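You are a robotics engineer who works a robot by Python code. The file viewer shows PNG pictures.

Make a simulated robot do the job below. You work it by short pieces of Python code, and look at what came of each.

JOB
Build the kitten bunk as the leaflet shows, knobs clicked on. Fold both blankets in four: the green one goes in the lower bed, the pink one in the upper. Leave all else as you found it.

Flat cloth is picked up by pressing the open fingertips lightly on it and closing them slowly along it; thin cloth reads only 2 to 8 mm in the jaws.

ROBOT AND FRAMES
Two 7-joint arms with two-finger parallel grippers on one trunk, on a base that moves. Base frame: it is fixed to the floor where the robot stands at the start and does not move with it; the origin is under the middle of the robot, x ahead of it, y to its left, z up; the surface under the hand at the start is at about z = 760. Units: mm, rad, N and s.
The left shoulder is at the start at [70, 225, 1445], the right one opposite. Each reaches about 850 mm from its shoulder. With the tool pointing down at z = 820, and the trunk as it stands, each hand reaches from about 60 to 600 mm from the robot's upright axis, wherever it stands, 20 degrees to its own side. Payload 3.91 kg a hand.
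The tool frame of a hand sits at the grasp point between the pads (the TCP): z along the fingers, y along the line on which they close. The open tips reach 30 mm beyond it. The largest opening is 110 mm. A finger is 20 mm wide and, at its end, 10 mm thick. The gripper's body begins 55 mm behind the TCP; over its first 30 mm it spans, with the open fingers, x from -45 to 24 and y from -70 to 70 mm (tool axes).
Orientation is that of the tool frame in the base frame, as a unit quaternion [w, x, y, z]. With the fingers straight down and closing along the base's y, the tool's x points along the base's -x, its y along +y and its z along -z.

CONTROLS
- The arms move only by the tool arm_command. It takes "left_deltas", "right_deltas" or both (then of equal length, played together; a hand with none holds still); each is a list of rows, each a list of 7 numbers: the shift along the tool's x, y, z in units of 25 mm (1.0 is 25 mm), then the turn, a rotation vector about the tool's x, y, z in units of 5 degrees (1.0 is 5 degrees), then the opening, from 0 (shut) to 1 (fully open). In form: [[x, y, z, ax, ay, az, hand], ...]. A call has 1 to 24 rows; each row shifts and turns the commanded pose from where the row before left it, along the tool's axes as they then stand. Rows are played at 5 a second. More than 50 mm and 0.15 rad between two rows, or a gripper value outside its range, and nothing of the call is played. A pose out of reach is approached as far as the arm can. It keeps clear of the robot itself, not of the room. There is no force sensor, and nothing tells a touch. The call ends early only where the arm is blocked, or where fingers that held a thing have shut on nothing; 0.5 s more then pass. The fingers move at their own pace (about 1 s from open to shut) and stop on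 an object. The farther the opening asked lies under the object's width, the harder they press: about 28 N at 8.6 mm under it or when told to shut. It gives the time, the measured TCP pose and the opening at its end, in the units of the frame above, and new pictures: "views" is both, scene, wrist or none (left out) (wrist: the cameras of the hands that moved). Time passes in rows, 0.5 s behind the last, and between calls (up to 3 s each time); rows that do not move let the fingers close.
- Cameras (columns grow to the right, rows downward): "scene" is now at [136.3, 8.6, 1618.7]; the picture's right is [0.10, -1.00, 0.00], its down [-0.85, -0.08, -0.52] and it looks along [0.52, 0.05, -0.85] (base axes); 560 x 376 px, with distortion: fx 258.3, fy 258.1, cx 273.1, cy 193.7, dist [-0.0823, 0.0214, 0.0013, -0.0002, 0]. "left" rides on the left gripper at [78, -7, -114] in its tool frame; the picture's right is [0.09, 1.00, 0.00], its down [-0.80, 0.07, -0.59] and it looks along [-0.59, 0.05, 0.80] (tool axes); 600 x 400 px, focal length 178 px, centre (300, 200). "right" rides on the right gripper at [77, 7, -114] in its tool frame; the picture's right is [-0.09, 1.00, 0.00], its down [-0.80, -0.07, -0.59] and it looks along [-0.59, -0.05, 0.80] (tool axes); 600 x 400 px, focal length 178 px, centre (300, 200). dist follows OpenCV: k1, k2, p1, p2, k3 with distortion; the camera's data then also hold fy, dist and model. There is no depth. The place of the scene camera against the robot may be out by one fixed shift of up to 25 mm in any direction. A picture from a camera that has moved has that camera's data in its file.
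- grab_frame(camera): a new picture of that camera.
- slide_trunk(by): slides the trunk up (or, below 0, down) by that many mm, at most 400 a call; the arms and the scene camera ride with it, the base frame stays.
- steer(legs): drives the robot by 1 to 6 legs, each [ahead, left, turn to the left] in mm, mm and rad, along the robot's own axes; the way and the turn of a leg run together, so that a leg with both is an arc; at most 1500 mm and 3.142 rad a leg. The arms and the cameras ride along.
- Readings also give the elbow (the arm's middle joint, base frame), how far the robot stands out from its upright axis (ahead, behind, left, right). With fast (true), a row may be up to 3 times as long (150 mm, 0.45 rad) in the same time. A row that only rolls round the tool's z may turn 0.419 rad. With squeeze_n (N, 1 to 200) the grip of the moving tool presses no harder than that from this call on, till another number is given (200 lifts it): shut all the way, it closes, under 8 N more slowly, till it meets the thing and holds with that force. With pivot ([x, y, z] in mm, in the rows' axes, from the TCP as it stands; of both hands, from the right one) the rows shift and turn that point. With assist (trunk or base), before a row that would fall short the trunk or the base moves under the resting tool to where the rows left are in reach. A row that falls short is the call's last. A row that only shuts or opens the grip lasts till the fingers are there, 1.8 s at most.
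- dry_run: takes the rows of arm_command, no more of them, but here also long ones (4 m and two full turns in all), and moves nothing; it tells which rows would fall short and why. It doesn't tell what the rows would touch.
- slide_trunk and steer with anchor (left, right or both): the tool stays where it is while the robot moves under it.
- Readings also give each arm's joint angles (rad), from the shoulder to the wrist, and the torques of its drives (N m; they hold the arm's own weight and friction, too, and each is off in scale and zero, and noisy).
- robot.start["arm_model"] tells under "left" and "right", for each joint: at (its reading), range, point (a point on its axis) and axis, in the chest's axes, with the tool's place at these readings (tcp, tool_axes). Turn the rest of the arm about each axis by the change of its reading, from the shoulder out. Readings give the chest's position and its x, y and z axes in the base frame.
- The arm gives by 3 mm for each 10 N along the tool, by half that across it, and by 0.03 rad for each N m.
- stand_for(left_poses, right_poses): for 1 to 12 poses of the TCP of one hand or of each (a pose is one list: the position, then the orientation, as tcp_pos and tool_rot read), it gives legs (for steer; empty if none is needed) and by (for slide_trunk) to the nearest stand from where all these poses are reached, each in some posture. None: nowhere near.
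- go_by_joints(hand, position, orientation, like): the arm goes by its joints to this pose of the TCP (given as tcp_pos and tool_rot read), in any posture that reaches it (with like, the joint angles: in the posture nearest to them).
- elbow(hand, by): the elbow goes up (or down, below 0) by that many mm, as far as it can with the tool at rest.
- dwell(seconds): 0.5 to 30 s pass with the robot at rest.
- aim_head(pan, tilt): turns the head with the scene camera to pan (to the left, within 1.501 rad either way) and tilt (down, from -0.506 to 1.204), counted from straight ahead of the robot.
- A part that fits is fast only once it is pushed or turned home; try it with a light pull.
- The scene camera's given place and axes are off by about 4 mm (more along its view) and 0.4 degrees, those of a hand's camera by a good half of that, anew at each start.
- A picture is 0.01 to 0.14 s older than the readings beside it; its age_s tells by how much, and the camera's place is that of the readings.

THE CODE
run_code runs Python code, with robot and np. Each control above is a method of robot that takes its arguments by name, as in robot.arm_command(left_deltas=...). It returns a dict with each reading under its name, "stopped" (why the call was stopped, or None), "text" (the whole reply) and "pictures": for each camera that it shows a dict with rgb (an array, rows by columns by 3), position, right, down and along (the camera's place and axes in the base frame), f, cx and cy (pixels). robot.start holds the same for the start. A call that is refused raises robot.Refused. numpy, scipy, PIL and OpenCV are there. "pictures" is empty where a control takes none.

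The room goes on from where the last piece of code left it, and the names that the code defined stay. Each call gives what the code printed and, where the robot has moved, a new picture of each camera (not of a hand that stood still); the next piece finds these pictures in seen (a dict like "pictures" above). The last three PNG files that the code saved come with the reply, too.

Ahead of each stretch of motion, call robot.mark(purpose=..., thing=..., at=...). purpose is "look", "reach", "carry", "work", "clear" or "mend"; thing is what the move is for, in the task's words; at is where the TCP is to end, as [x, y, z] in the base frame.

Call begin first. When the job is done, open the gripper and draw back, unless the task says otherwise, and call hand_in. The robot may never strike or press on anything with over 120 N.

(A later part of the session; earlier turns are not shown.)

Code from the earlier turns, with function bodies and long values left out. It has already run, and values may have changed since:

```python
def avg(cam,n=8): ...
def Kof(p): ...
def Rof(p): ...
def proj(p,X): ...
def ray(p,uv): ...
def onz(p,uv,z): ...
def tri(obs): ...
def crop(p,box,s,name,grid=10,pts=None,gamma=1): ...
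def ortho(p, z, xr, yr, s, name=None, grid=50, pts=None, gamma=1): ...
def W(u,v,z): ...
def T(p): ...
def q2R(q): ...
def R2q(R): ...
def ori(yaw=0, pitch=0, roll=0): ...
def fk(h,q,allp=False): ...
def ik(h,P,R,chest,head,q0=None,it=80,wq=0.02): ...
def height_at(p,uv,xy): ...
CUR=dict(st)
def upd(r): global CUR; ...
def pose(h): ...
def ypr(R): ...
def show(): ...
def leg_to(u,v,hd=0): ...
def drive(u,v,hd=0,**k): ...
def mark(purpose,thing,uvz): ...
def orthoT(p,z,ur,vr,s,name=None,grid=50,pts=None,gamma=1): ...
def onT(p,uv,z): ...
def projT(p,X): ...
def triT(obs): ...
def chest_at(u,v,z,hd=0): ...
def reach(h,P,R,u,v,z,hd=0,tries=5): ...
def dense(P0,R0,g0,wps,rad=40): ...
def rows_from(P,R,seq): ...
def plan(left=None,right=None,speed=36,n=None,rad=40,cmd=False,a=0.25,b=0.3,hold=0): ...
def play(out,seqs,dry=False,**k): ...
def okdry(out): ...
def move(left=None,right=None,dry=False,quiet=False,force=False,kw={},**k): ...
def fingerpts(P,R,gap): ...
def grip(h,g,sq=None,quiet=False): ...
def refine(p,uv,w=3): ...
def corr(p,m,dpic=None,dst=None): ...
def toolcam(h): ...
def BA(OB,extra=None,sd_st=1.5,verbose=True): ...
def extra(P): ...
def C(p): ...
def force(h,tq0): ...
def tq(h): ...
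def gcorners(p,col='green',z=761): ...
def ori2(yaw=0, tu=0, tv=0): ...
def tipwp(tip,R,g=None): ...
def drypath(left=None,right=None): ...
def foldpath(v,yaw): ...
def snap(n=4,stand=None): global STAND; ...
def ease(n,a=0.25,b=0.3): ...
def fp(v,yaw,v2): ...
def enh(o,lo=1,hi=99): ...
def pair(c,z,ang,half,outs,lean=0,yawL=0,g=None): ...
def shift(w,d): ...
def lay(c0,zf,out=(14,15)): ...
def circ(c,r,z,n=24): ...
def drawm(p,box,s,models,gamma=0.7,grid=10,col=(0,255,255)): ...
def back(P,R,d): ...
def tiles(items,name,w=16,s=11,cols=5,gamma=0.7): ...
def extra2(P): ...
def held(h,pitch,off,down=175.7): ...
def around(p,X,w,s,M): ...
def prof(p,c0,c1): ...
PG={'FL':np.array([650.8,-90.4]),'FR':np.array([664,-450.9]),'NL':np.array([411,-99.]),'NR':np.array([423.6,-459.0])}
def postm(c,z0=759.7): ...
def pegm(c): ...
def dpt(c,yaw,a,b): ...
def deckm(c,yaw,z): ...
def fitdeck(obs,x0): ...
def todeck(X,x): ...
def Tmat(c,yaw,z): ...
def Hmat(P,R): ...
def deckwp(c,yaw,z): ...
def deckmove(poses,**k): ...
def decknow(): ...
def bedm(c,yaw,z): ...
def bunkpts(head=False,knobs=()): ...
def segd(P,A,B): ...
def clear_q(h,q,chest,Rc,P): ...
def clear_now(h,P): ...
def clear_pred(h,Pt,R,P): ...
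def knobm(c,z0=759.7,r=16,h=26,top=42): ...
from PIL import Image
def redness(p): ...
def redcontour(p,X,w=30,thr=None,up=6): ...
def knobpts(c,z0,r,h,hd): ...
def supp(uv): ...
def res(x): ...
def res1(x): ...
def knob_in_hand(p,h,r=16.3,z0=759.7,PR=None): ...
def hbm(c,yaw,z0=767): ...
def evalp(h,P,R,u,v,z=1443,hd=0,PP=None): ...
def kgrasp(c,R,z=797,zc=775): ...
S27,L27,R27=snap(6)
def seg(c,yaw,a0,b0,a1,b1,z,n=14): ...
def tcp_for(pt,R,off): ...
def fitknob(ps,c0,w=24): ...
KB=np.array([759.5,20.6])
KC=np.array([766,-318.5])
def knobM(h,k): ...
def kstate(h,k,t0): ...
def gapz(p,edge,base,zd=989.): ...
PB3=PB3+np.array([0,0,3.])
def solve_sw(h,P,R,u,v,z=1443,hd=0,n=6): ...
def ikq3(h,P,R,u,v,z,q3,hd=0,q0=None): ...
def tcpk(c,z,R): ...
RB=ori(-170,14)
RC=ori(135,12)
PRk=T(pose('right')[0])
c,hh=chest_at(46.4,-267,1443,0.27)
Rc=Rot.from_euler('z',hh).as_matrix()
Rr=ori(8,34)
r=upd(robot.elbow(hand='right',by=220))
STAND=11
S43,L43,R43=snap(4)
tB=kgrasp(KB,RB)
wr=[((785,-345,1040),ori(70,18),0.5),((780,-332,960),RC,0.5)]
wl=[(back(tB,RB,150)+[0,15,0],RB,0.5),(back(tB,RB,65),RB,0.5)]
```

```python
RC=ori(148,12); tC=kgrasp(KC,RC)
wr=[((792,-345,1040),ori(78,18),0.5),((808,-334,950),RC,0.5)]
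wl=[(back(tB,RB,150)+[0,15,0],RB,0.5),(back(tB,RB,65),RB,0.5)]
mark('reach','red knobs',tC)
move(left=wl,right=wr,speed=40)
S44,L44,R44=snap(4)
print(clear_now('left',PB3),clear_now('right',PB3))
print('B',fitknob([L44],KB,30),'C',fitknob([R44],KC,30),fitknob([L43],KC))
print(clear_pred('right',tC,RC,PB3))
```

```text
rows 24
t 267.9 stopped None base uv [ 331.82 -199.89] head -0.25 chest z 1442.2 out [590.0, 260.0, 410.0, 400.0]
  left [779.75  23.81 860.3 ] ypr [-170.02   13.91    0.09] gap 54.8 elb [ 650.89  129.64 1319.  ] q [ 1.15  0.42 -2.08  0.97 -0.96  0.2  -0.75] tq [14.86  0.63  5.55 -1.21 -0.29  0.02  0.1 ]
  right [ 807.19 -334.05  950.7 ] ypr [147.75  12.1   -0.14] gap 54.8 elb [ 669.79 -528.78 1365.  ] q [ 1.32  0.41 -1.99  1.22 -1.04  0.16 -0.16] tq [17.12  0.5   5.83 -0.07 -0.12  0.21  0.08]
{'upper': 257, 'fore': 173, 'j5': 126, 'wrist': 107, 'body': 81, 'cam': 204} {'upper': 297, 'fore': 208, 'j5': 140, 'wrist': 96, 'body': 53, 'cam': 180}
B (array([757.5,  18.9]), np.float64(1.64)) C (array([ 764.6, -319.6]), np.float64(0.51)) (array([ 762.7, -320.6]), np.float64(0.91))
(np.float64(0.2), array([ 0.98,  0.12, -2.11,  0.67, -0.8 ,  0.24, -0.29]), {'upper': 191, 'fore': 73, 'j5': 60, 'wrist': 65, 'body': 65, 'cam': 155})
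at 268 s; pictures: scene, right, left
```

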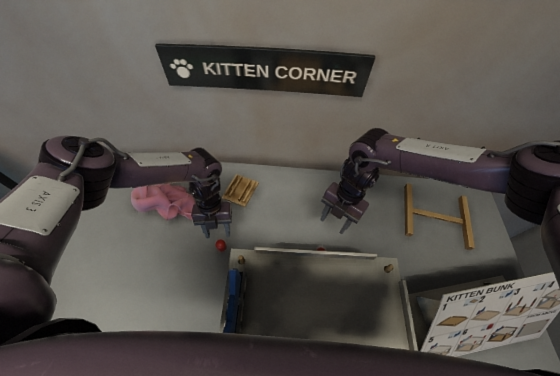

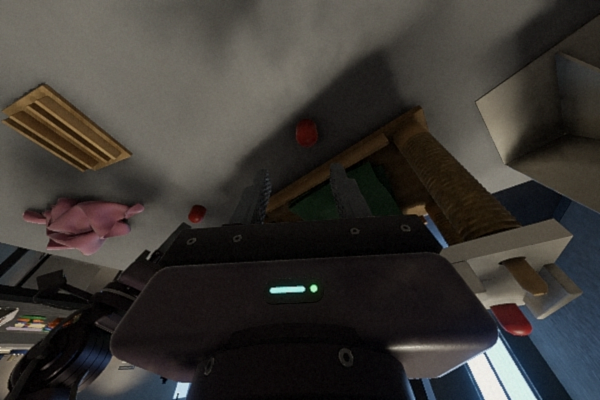

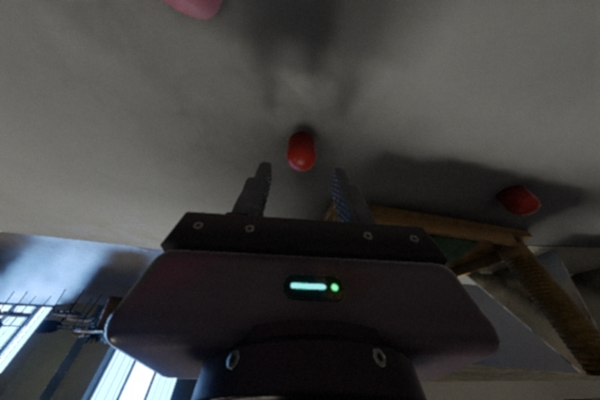

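```python
KB=np.array([758.8,19.2]); KC=np.array([765.5,-320.]); tC=kgrasp(KC,RC); tB=kgrasp(KB,RB)
move(left=[(tB,RB,0.46)],right=[((796,-333,880),RC,0.5),(back(tC,RC,35),RC,0.5),(tC,RC,0.48)],speed=24,rad=25)
print(clear_now('left',PB3),clear_now('right',PB3))
S45,L45,R45=snap(4)
print('B',fitknob([L45],KB,34),'C',fitknob([R45],KC,34))
Image.fromarray(np.hstack([crop(L45,(250,130,350,230),6,None,gamma=.7),crop(R45,(250,130,350,230),6,None,gamma=.7)])).save('l.png')
```

```text
rows 9
t 270.8 stopped None base uv [ 331.82 -199.89] head -0.25 chest z 1442.1 out [560.0, 260.0, 370.0, 330.0]
  left [764.57  21.26 796.9 ] ypr [-170.     13.99   -0.05] gap 52.0 elb [ 638.51   87.41 1273.  ] q [ 0.99  0.27 -2.12  0.68 -0.87  0.27 -0.8 ] tq [13.87  0.33  3.56 -2.01 -0.32  0.04  0.09]
  right [ 769.61 -322.82  796.8 ] ypr [148.18  11.58   0.2 ] gap 54.8 elb [ 641.77 -451.89 1270.  ] q [ 0.99  0.14 -2.12  0.71 -0.8   0.21 -0.27] tq [16.2  -0.55  3.15 -0.58 -0.13  0.15  0.07]
{'upper': 195, 'fore': 124, 'j5': 102, 'wrist': 105, 'body': 96, 'cam': 202} {'upper': 195, 'fore': 73, 'j5': 58, 'wrist': 62, 'body': 62, 'cam': 152}
B (array([758.4,  18.9]), np.float64(2.72)) C (array([ 765.8, -320.4]), np.float64(1.31))
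at 271 s; pictures: scene, right, left, l.png
```

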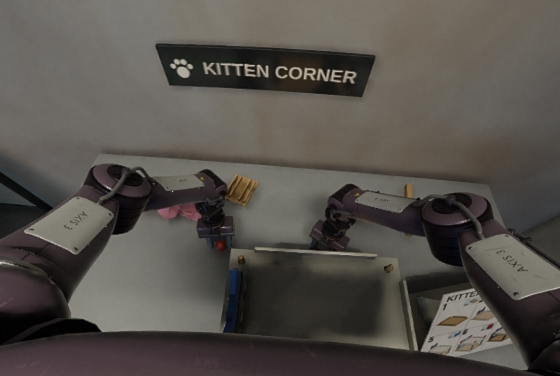

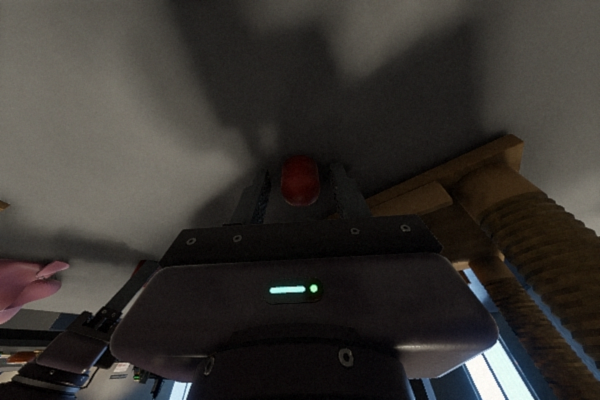

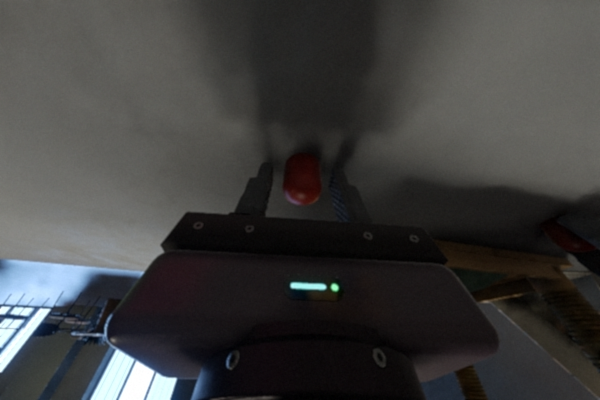

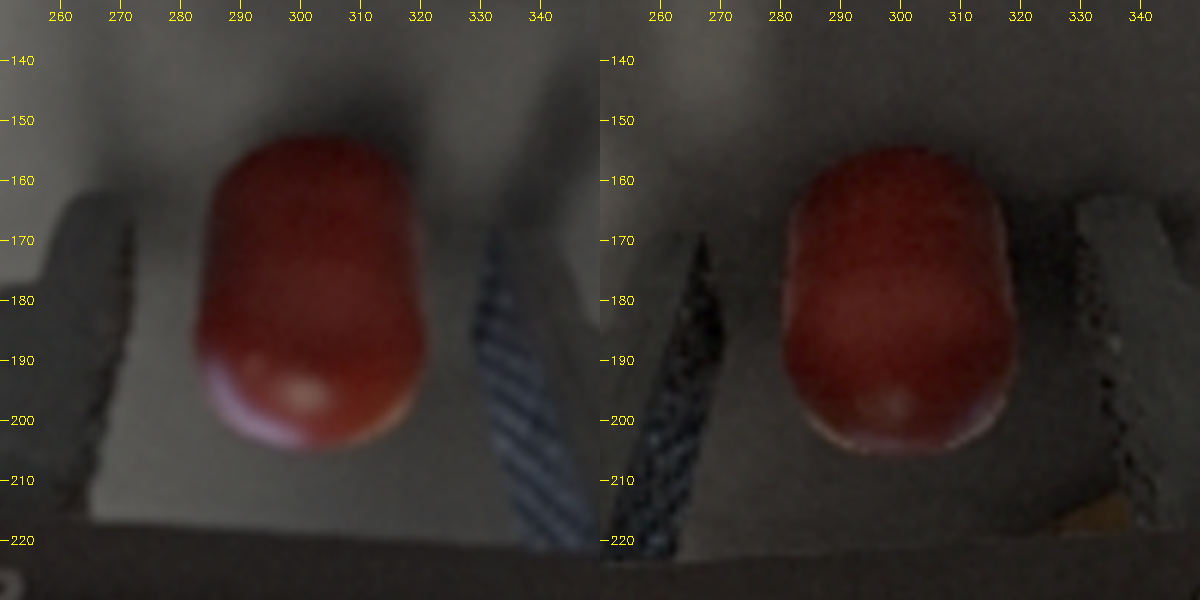

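```python
grip(['left','right'],0.0)
S46,L46,R46=snap(8)
kB=knob_in_hand(L46,'left'); kC=knob_in_hand(R46,'right')
print([np.round(x,2) for x in kB]); print([np.round(x,2) for x in kC])
pB=ypr(pose('left')[1])[1]; pC=ypr(pose('right')[1])[1]
RBp=ori(-174,pB); RCp=ori(94,pC)
hovL=tcp_for(np.r_[PG['FL'][:2],1042],RBp,kB[1]); hovR=tcp_for(np.r_[PG['FR'][:2],1042],RCp,kC[1])
wl=[(back(tB,RB,60),RB,0),((780,15,1030),RB,0),((720,-50,1082),RBp,0),(hovL,RBp,0)]
wr=[(back(tC,RC,35),RC,0),((798,-333,880),RC,0),((806,-336,970),RC,0),((765,-385,1080),ori(122,pC),0),(hovR,RCp,0)]
move(left=wl,right=wr,speed=36,rad=40,dry=True)
Image.fromarray(np.hstack([drawm(L46,(250,130,350,230),6,[circ(kB[0],16.3,759.7)]),drawm(R46,(250,130,350,230),6,[circ(kC[0],16.3,759.7)])])).save('l.png')
```

```text
t 272.1 stopped None base uv [ 331.82 -199.89] head -0.25 chest z 1442.1 out [570.0, 260.0, 370.0, 330.0]
  left [764.91  21.37 797.1 ] ypr [-170.02   14.13    0.04] gap 32.0 elb [ 638.51   87.41 1273.  ] q [ 0.99  0.27 -2.12  0.68 -0.87  0.28 -0.81] tq [14.    0.51  3.51 -2.05 -0.3   0.03  0.08]
  right [ 770.28 -323.42  796.6 ] ypr [148.16  11.66   0.45] gap 32.2 elb [ 642.03 -450.92 1269.  ] q [ 0.99  0.13 -2.12  0.7  -0.8   0.22 -0.27] tq [15.68 -1.19  3.04 -0.5  -0.16  0.15  0.04]
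[array([758.28,  19.13, 759.7 ]), array([ 2.42,  1.03, 37.96]), array([-0.24,  0.  , -0.97]), np.float64(0.43)]
[array([ 766.1 , -320.72,  759.7 ]), array([ 2.58, -0.37, 37.14]), array([-0.2 ,  0.01, -0.98]), np.float64(0.44)]
rows 17 every row is in reach
at 272 s; pictures: scene, right, left, l.png
```

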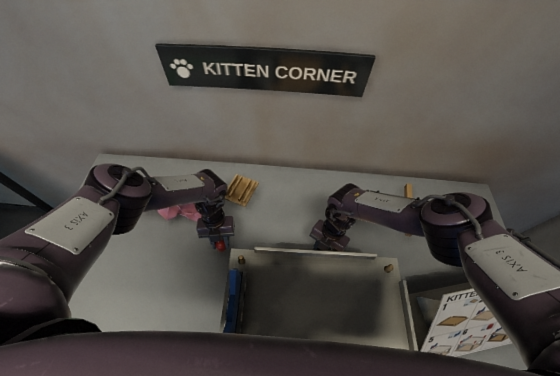

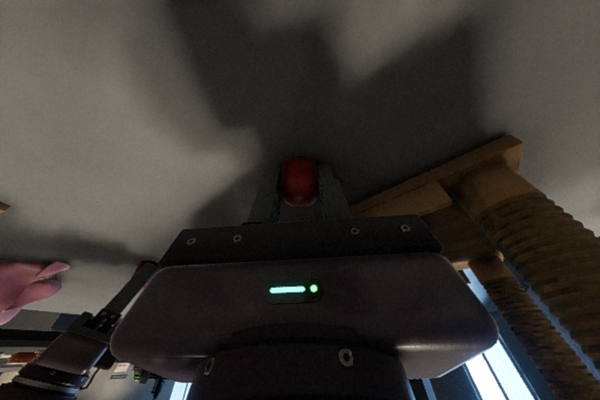

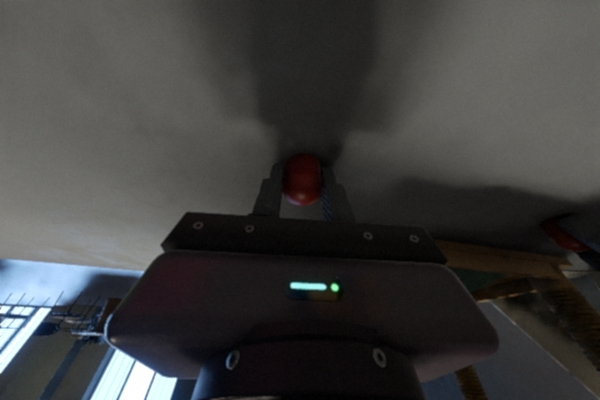

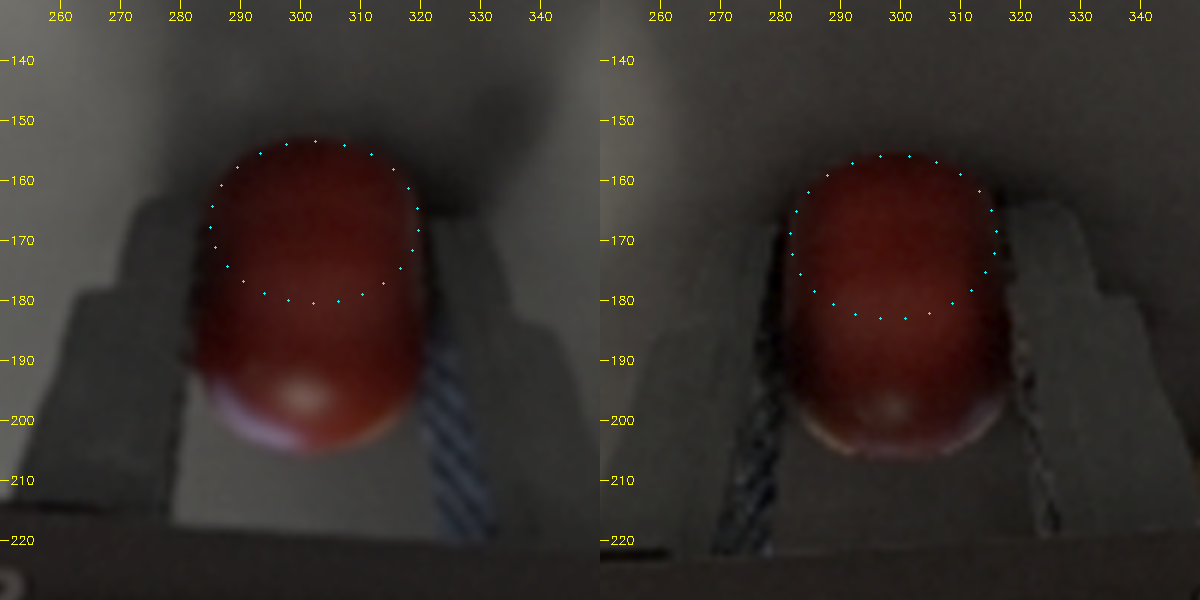

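```python
mark('carry','red knobs',hovL)
move(left=wl,right=wr,speed=36,rad=40)
S47,L47,R47=snap(8)
print(clear_now('left',PB3),clear_now('right',PB3))
cL,mL=knobM('left',kB); cR,mR=knobM('right',kC); print(cL,cR)
Mp=[circ(PG[k],4,1016,10) for k in PG]+[circ(PG[k],8.7,989.5,14) for k in PG]
Image.fromarray(np.hstack([drawm(L47,(270,105,335,190),9,Mp+mL),drawm(R47,(270,105,335,190),9,Mp+mR)])).save('l.png')
```

```text
rows 17
t 276.7 stopped None base uv [ 331.82 -199.89] head -0.25 chest z 1443.6 out [460.0, 260.0, 450.0, 580.0]
  left [ 655.66  -90.11 1079.6 ] ypr [-173.76   14.13   -0.08] gap 32.0 elb [ 657.28  176.59 1446.  ] q [ 1.61  0.6  -1.99  2.03 -1.21  0.1  -0.06] tq [12.07 -0.8   8.8   0.43 -0.03  0.1   0.1 ]
  right [ 662.81 -457.22 1078.1 ] ypr [94.31 12.17 -0.1 ] gap 32.2 elb [ 482.18 -714.59 1428.  ] q [ 1.45  1.34 -1.85  2.19 -1.11 -0.09  0.71] tq [8.48 1.07 5.79 1.37 0.25 0.12 0.06]
{'upper': 312, 'fore': 222, 'j5': 142, 'wrist': 75, 'body': 53, 'cam': 155} {'upper': 344, 'fore': 284, 'j5': 200, 'wrist': 127, 'body': 108, 'cam': 145}
[ 648.89  -91.84 1042.2 ] [ 662.84 -451.9  1041.25]
at 277 s; pictures: scene, right, left, l.png
```

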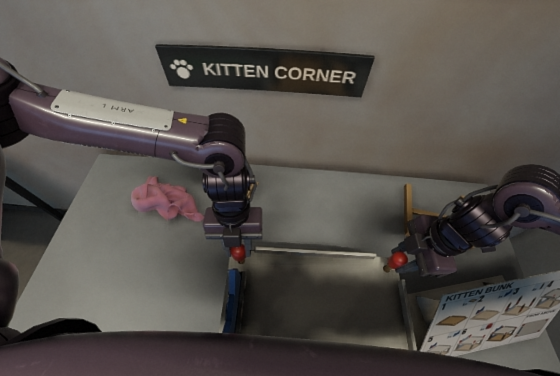

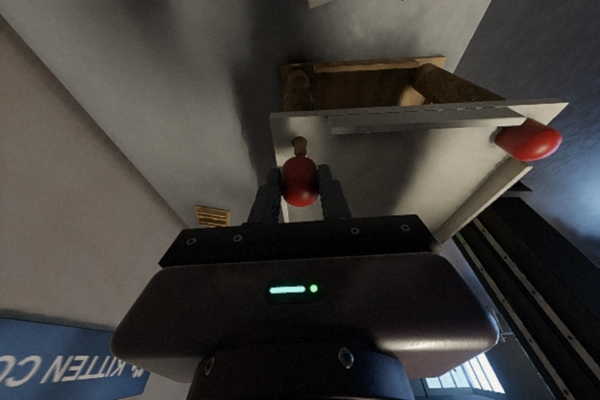

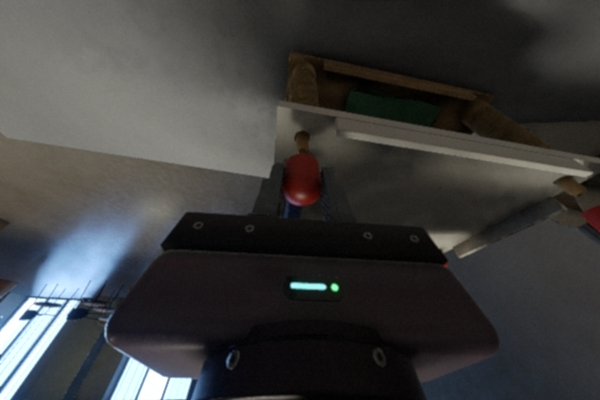

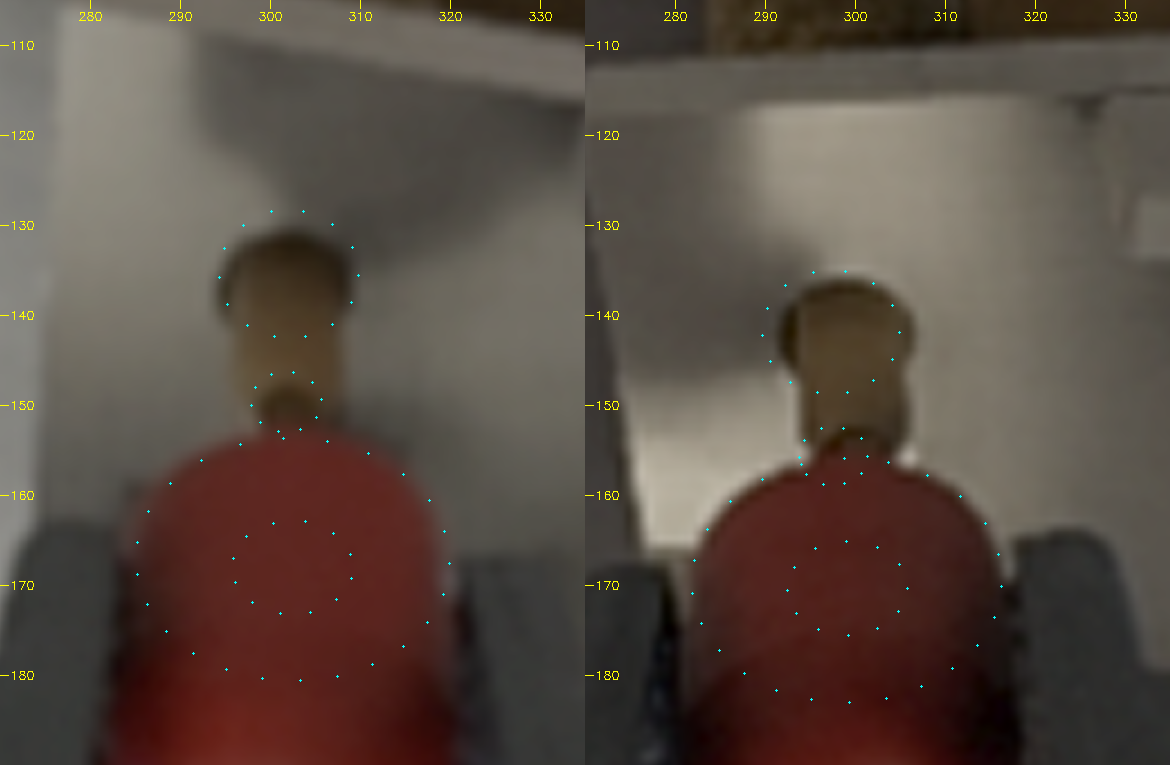

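```python
a1=np.ravel(onT(C(L47),(302,151.1),1014)); a2=np.ravel(onT(C(L47),(301.8,137.4),987))
b1=np.ravel(onT(C(R47),(299.7,155.5),1014)); b2=np.ravel(onT(C(R47),(299.2,142.5),987))
print(a1,a2,b1,b2)
FLp=(a1[:2]*2+a2[:2])/3; FRp=(b1[:2]*2+b2[:2])/3; print(FLp,FRp,np.linalg.norm(FLp-FRp))
tqL=tq('left'); tqR=tq('right')
kl=lambda z:(tcp_for(np.r_[FLp,z],RBp,kB[1]),RBp,0); kr=lambda z:(tcp_for(np.r_[FRp,z],RCp,kC[1]),RCp,0)
move(left=[kl(1024),kl(1002)],right=[kr(1024),kr(1002)],n=7,rad=3,quiet=True)
kstate('left',kB,tqL); kstate('right',kC,tqR)
S48,L48,R48=snap(4)
Image.fromarray(np.hstack([crop(L48,(255,100,350,215),6,None,gamma=.7),crop(R48,(255,100,350,215),6,None,gamma=.7)])).save('l.png')
```

```text
[ 647.77  -91.3  1014.  ] [647.12 -90.85 987.  ] [ 661.73 -449.7  1014.  ] [ 661.76 -448.8   987.  ]
[647.55 -91.15] [ 661.74 -449.4 ] 358.53400937426
left knob base [ 647.9  -90.7 1001.8] F [-0.7  1.  -2.4] ypr [-174.23   14.11   -0.14] gap 32.0
right knob base [ 661.8 -450.3 1002.7] F [-0.3 -0.1  2.3] ypr [93.78 11.69  0.04] gap 32.2
at 279 s; pictures: scene, right, left, l.png
```

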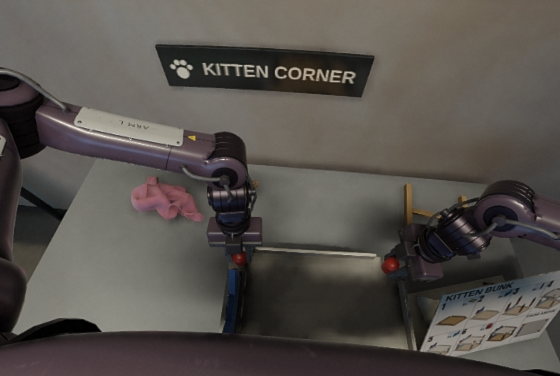

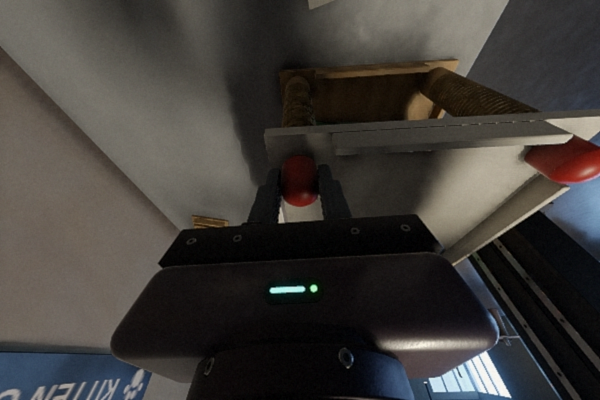

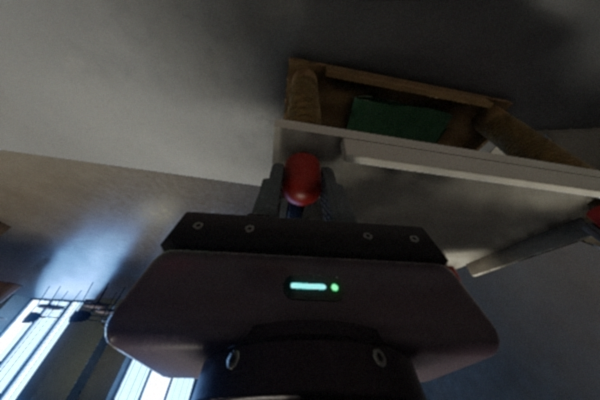

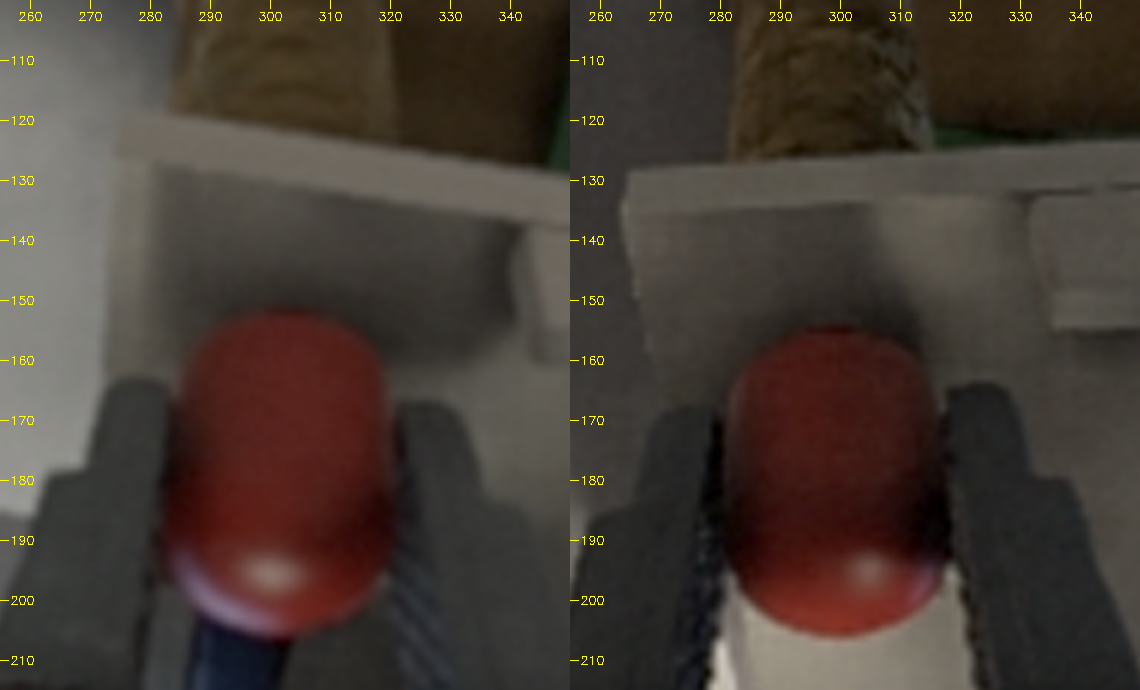

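```python
FLp=np.array([647.8,-90.9]); FRp=np.array([661.8,-450.])
mark('work','red knobs',kl(991)[0])
move(left=[kl(978.5)],right=[kr(978)],n=6,cmd=True,quiet=True)
kstate('left',kB,tqL); kstate('right',kC,tqR)
S49,L49,R49=snap(6)
Image.fromarray(np.hstack([crop(L49,(255,100,350,215),6,None,gamma=.7),crop(R49,(255,100,350,215),6,None,gamma=.7)])).save('l.png')
```

```text
left knob base [649.1 -91.7 987.2] F [ -2.4   1.6 -28. ] ypr [-174.26   14.15    0.09] gap 32.2
right knob base [ 662.3 -449.7  987.3] F [  3.    0.9 -22.5] ypr [94.06 12.24 -0.17] gap 32.4
at 281 s; pictures: scene, right, left, l.png
```

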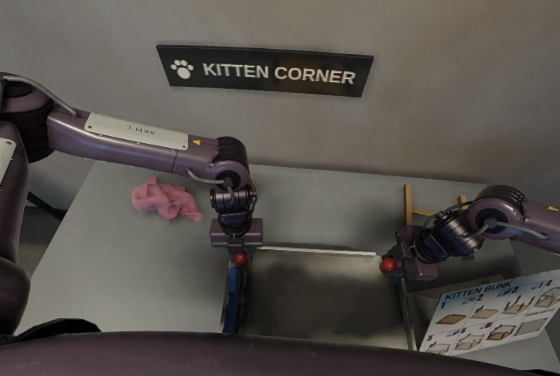

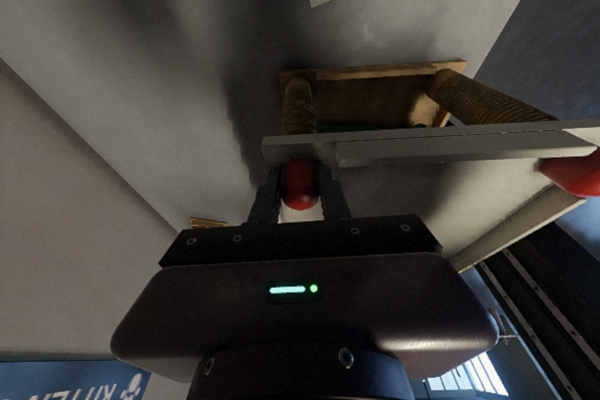

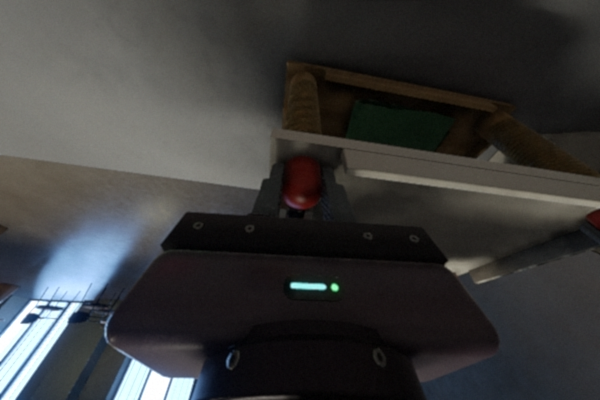

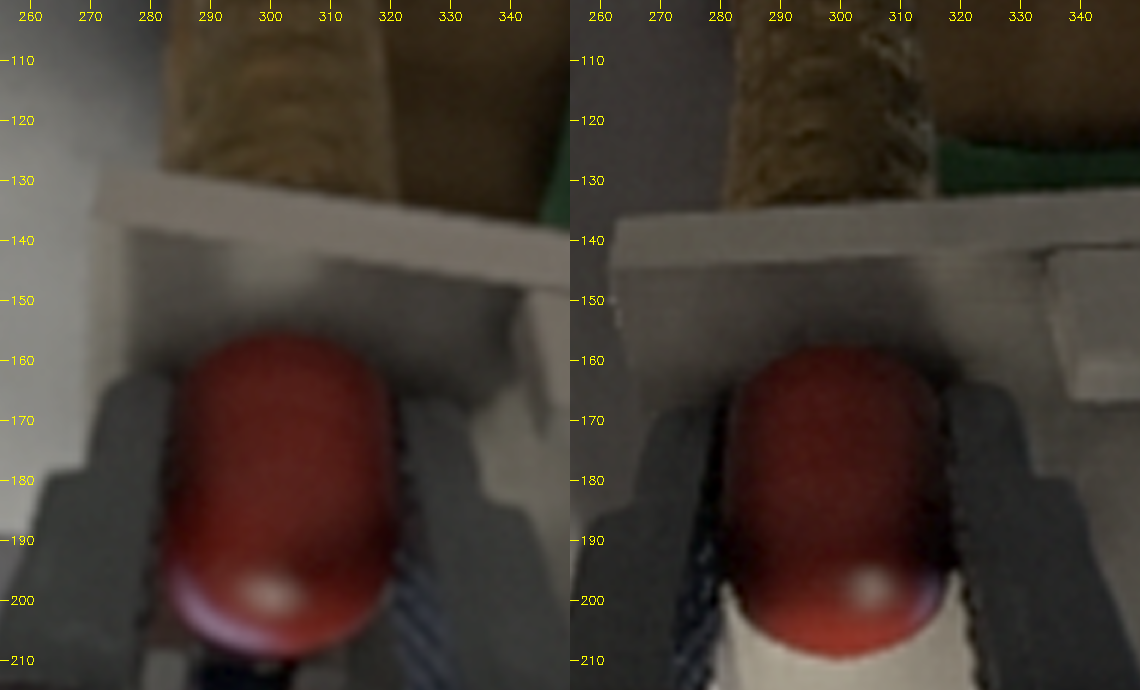

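```python
print('B',gapz(L49,(302,141.3),(302,155.3)),'C',gapz(R49,(299,142.8),(299,157.3)))
move(left=[kl(992.5)],right=[kr(992.5)],n=4,cmd=True,quiet=True)
kstate('left',kB,tqL); kstate('right',kC,tqR)
S50,L50,R50=snap(6)
Image.fromarray(np.hstack([crop(L50,(255,100,350,215),6,None,gamma=.7),crop(R50,(255,100,350,215),6,None,gamma=.7)])).save('l.png')
```

```text
B (array([677.9, -85.5, 989. ]), np.float64(15.9)) C (array([ 661.7, -480. ,  989. ]), np.float64(15.9))
left knob base [648.1 -90.1 991.3] F [-0.3  0.2  3.2] ypr [-174.24   14.02   -0.  ] gap 32.0
right knob base [ 662.2 -450.   991. ] F [-0.6  0.   7.7] ypr [93.98 11.63 -0.3 ] gap 32.2
at 282 s; pictures: scene, right, left, l.png
```

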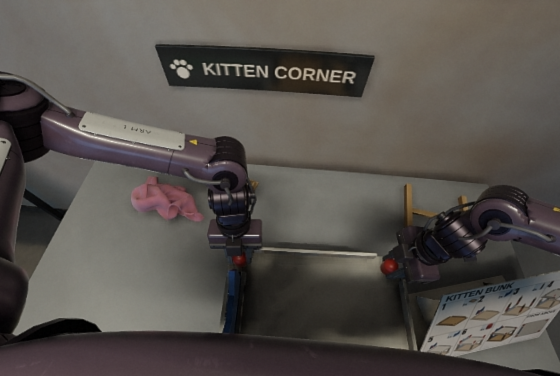

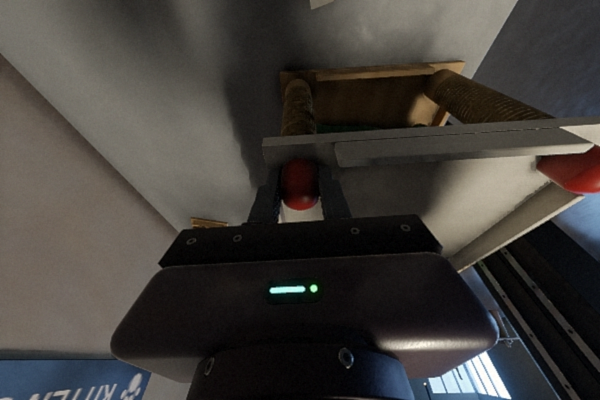

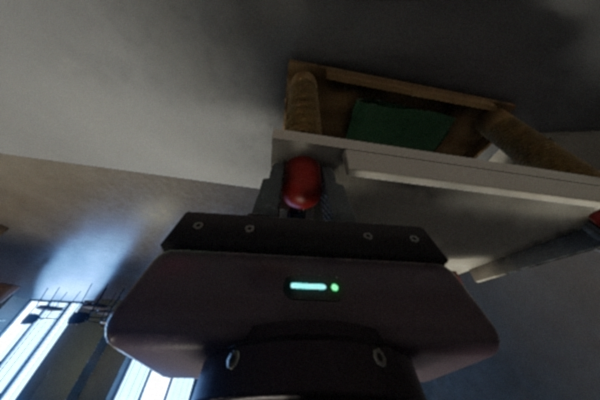

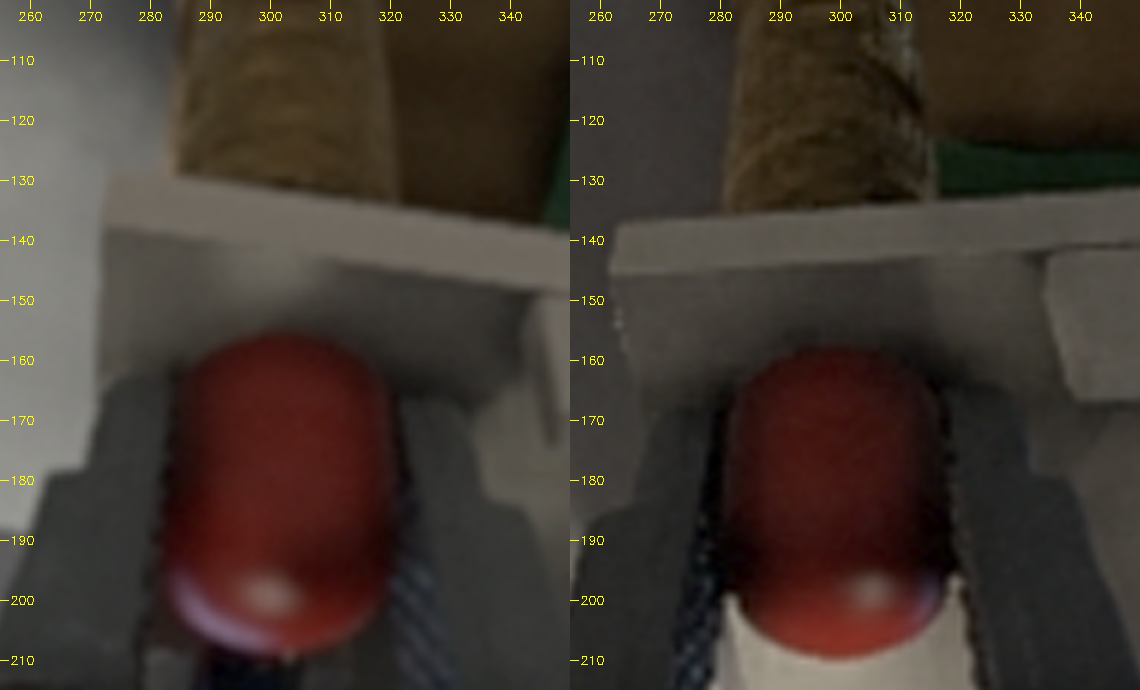

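```python
move(left=[kl(994)],right=[kr(984.5)],n=3,cmd=True,quiet=True)
kstate('left',kB,tqL); kstate('right',kC,tqR)
S51,L51,R51=snap(6)
Image.fromarray(np.hstack([crop(L51,(255,100,350,215),6,None,gamma=.7),crop(R51,(255,100,350,215),6,None,gamma=.7)])).save('l.png')
```

```text
left knob base [648.2 -90.1 989.9] F [ 0.5  2.  13.3] ypr [-174.24   14.13   -0.02] gap 32.0
right knob base [ 662.9 -450.   987.2] F [-0.7  0.5 -1.2] ypr [93.8  11.82 -0.15] gap 32.2
at 283 s; pictures: scene, right, l.png
```

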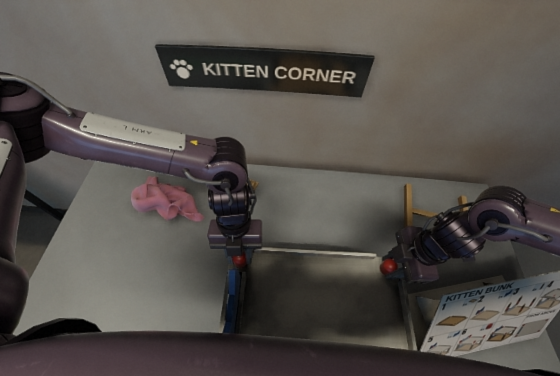

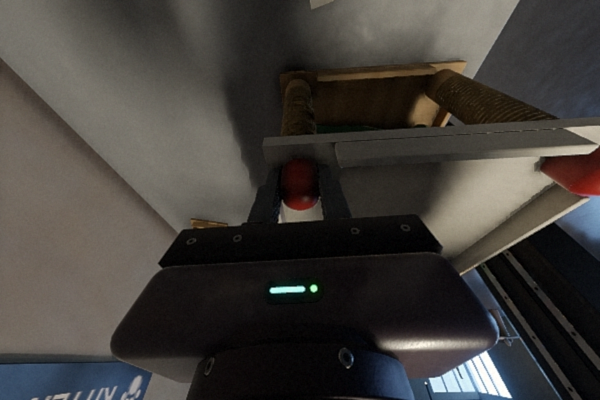

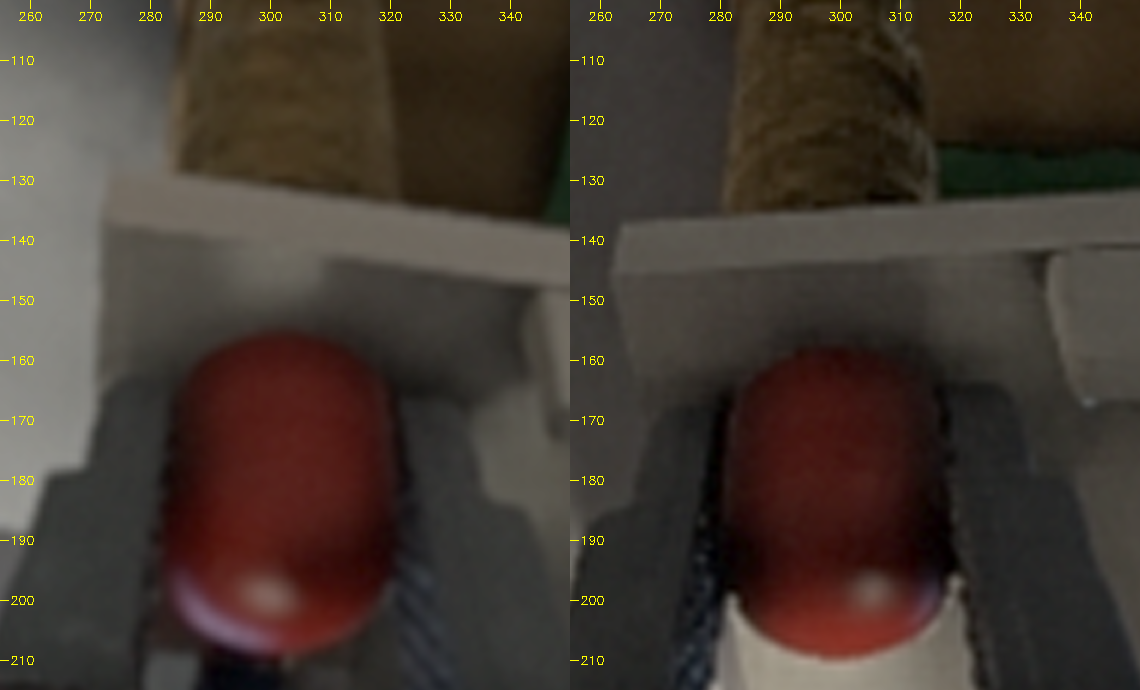

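```python
Sp=avg('scene',24); Sp['cam']='s'; Sp['stand']=STAND
Image.fromarray(crop(Sp,(122,168,212,232),13,None,gamma=.8)).save('a.png')
Image.fromarray(crop(L27,(370,20,530,145),8,None,gamma=.8)).save('b.png')
Image.fromarray(np.vstack([crop(R43,(490,45,600,135),9,None,gamma=.8)[:,:990],crop(R44,(15,190,155,262),990/140,None,gamma=.7)[:,:990]])).save('c.png')
```

```text
at 283 s; pictures: a.png, b.png, c.png
```

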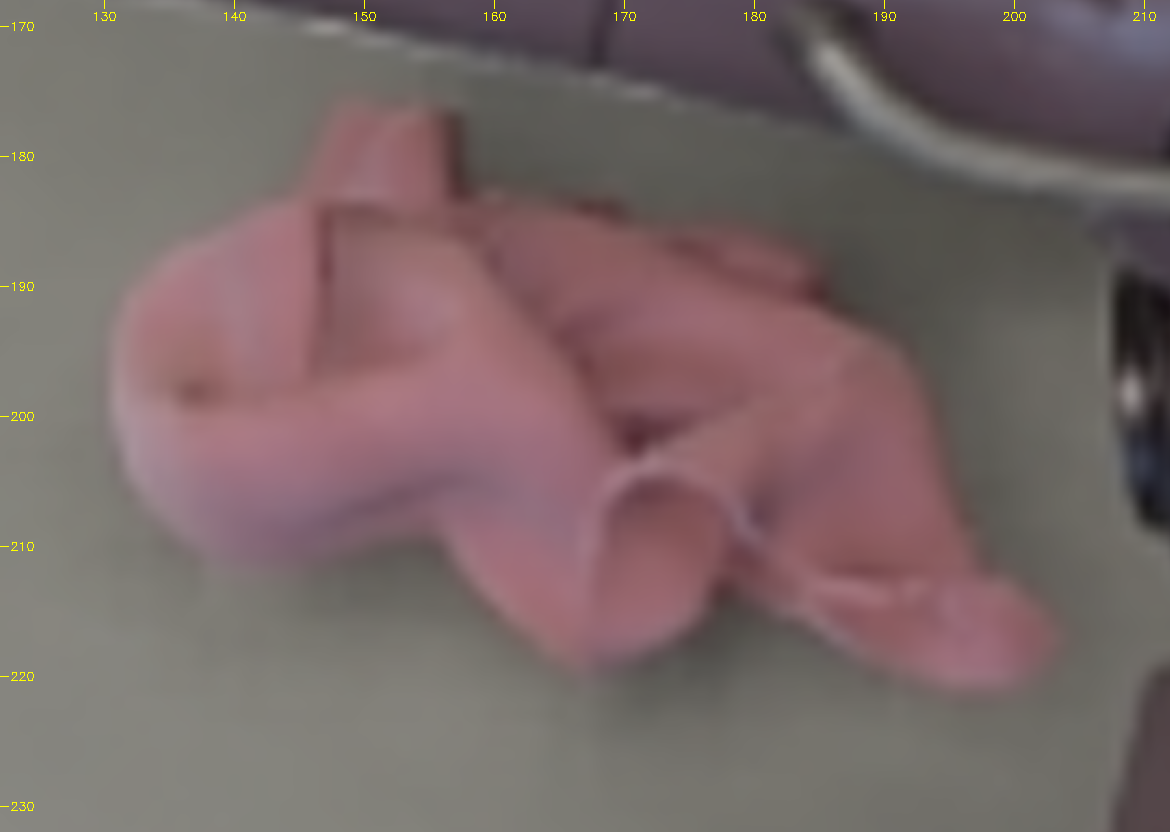

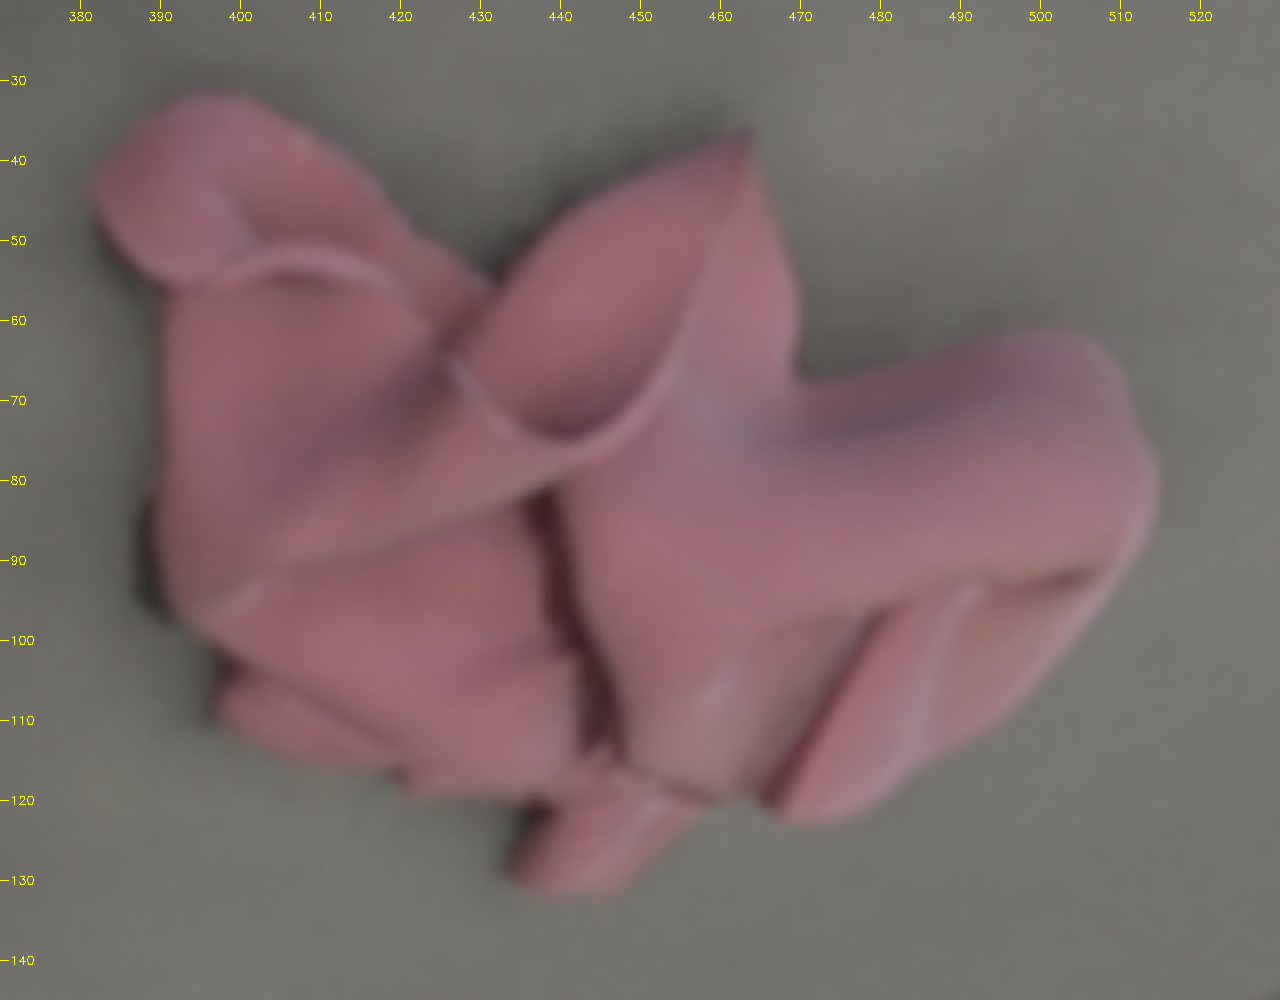

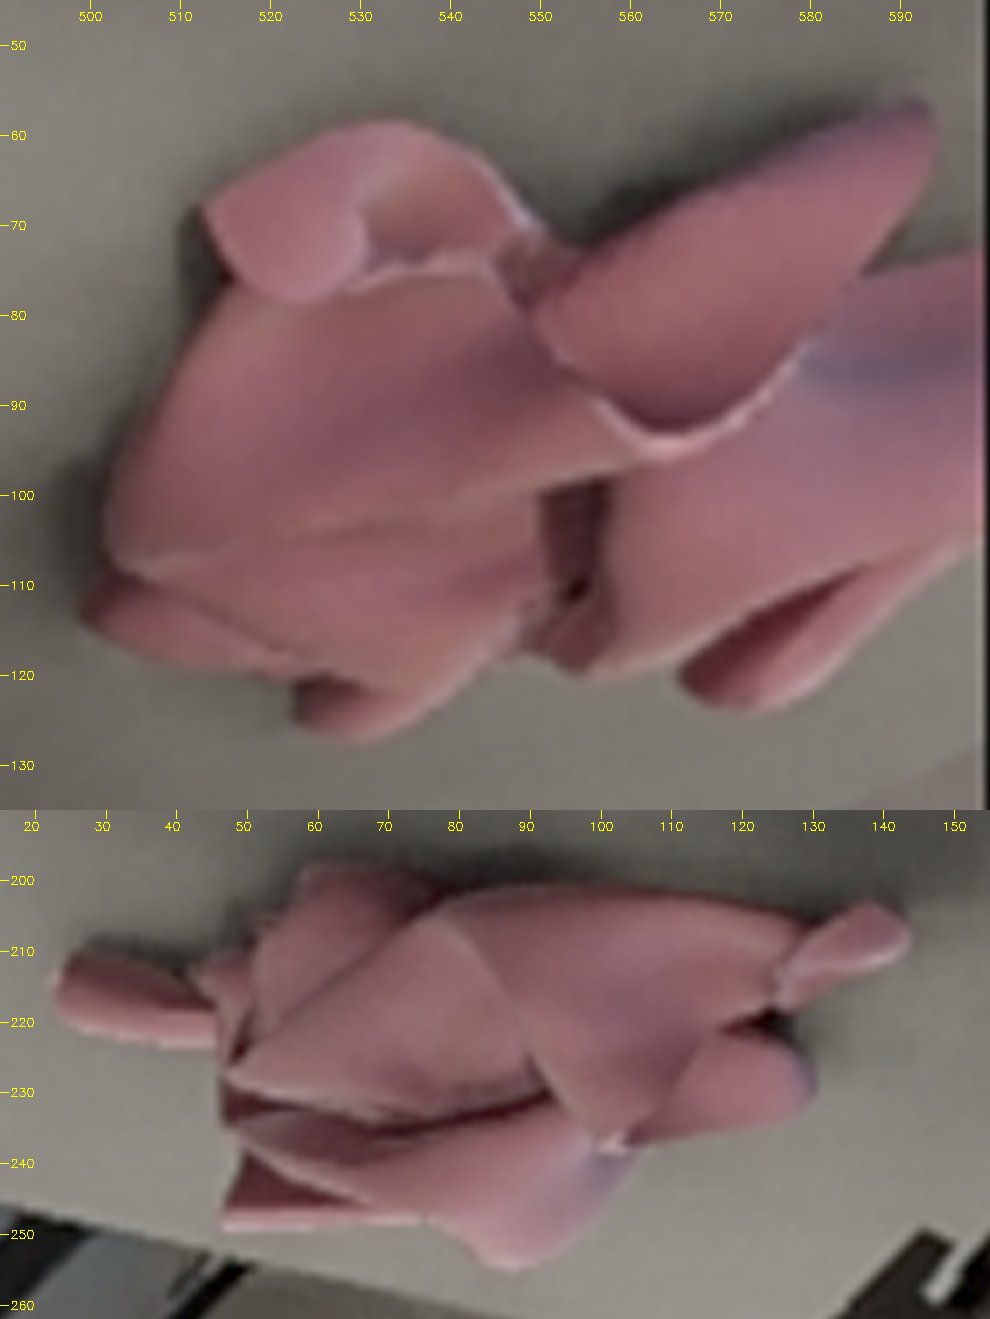

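```python
P1=triT([(C(Sp),(167,219.5)),(C(L27),(463.3,36.8)),(C(R43),(593,57.5))]); print('P1',P1)
P2=triT([(C(Sp),(203,217)),(C(L27),(381.5,43.5)),(C(R43),(512.5,68))]); print('P2',P2)
P4=triT([(C(Sp),(146,184)),(C(L27),(467,121.5)),(C(R43),(566.5,121.5)),(C(R44),(47,248))]); print('P4',P4)
P5=triT([(C(Sp),(172.5,204)),(C(L27),(441,76)),(C(R43),(564,94)),(C(R44),(102,238))]); print('arch',P5)
move(left=[kl(984.5)],right=[kr(984.5)],n=3,cmd=True,quiet=True); kstate('left',kB,tqL); kstate('right',kC,tqR)
PLk=T(pose('left')[0]); PRk=T(pose('right')[0])
mark('clear','red knobs',PLk+[0,0,60])
move(left=[(PLk+[0,0,.5],RBp,0.39)],right=[(PRk+[0,0,.5],RCp,0.39)],n=2,hold=2,cmd=True,quiet=True)
print(CUR['left_finger_gap'],CUR['right_finger_gap'])
wl=[(PLk+[3,0,58],RBp,0.39),((780,-40,1075),ori(-140,12),0.45),((955,20,985),ori(-90,5),0.5)]
wr=[(PRk+[0,0,58],RCp,0.39),((740,-430,1080),ori(85,8),0.45),((835,-400,1000),ori(75,0),0.5)]
move(left=wl,right=wr,speed=40,rad=30,dry=True)
```

```text
P1 (array([833.12, 235.18, 773.21]), [array([-0. ,  0.1]), array([ 0.4, -0.3]), array([-0.8,  0.5])])
P2 (array([864.36, 109.21, 759.29]), [array([ 0.2, -0.1]), array([ 0.7, -0.4]), array([-0.1,  0. ])])
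P4 (array([940.91, 327.95, 833.03]), [array([0.6, 0.1]), array([ 0.4, -0.6]), array([3.2, 1.4]), array([ 0.4, -2.1])])
arch (array([872.63, 209.35, 822.81]), [array([-0. ,  0.2]), array([-0.5, -0.5]), array([1.3, 0.5]), array([-0.6, -0.5])])
left knob base [648.5 -90.5 987.3] F [-0.9  0.3 -9.8] ypr [-174.24   14.24   -0.04] gap 32.0
right knob base [ 662.3 -450.2  987.1] F [-0.5  0.9 -3. ] ypr [93.8  11.82 -0.15] gap 32.2
43.2 43.2
rows 16 every row is in reach
at 285 s; pictures: scene, right, left
```

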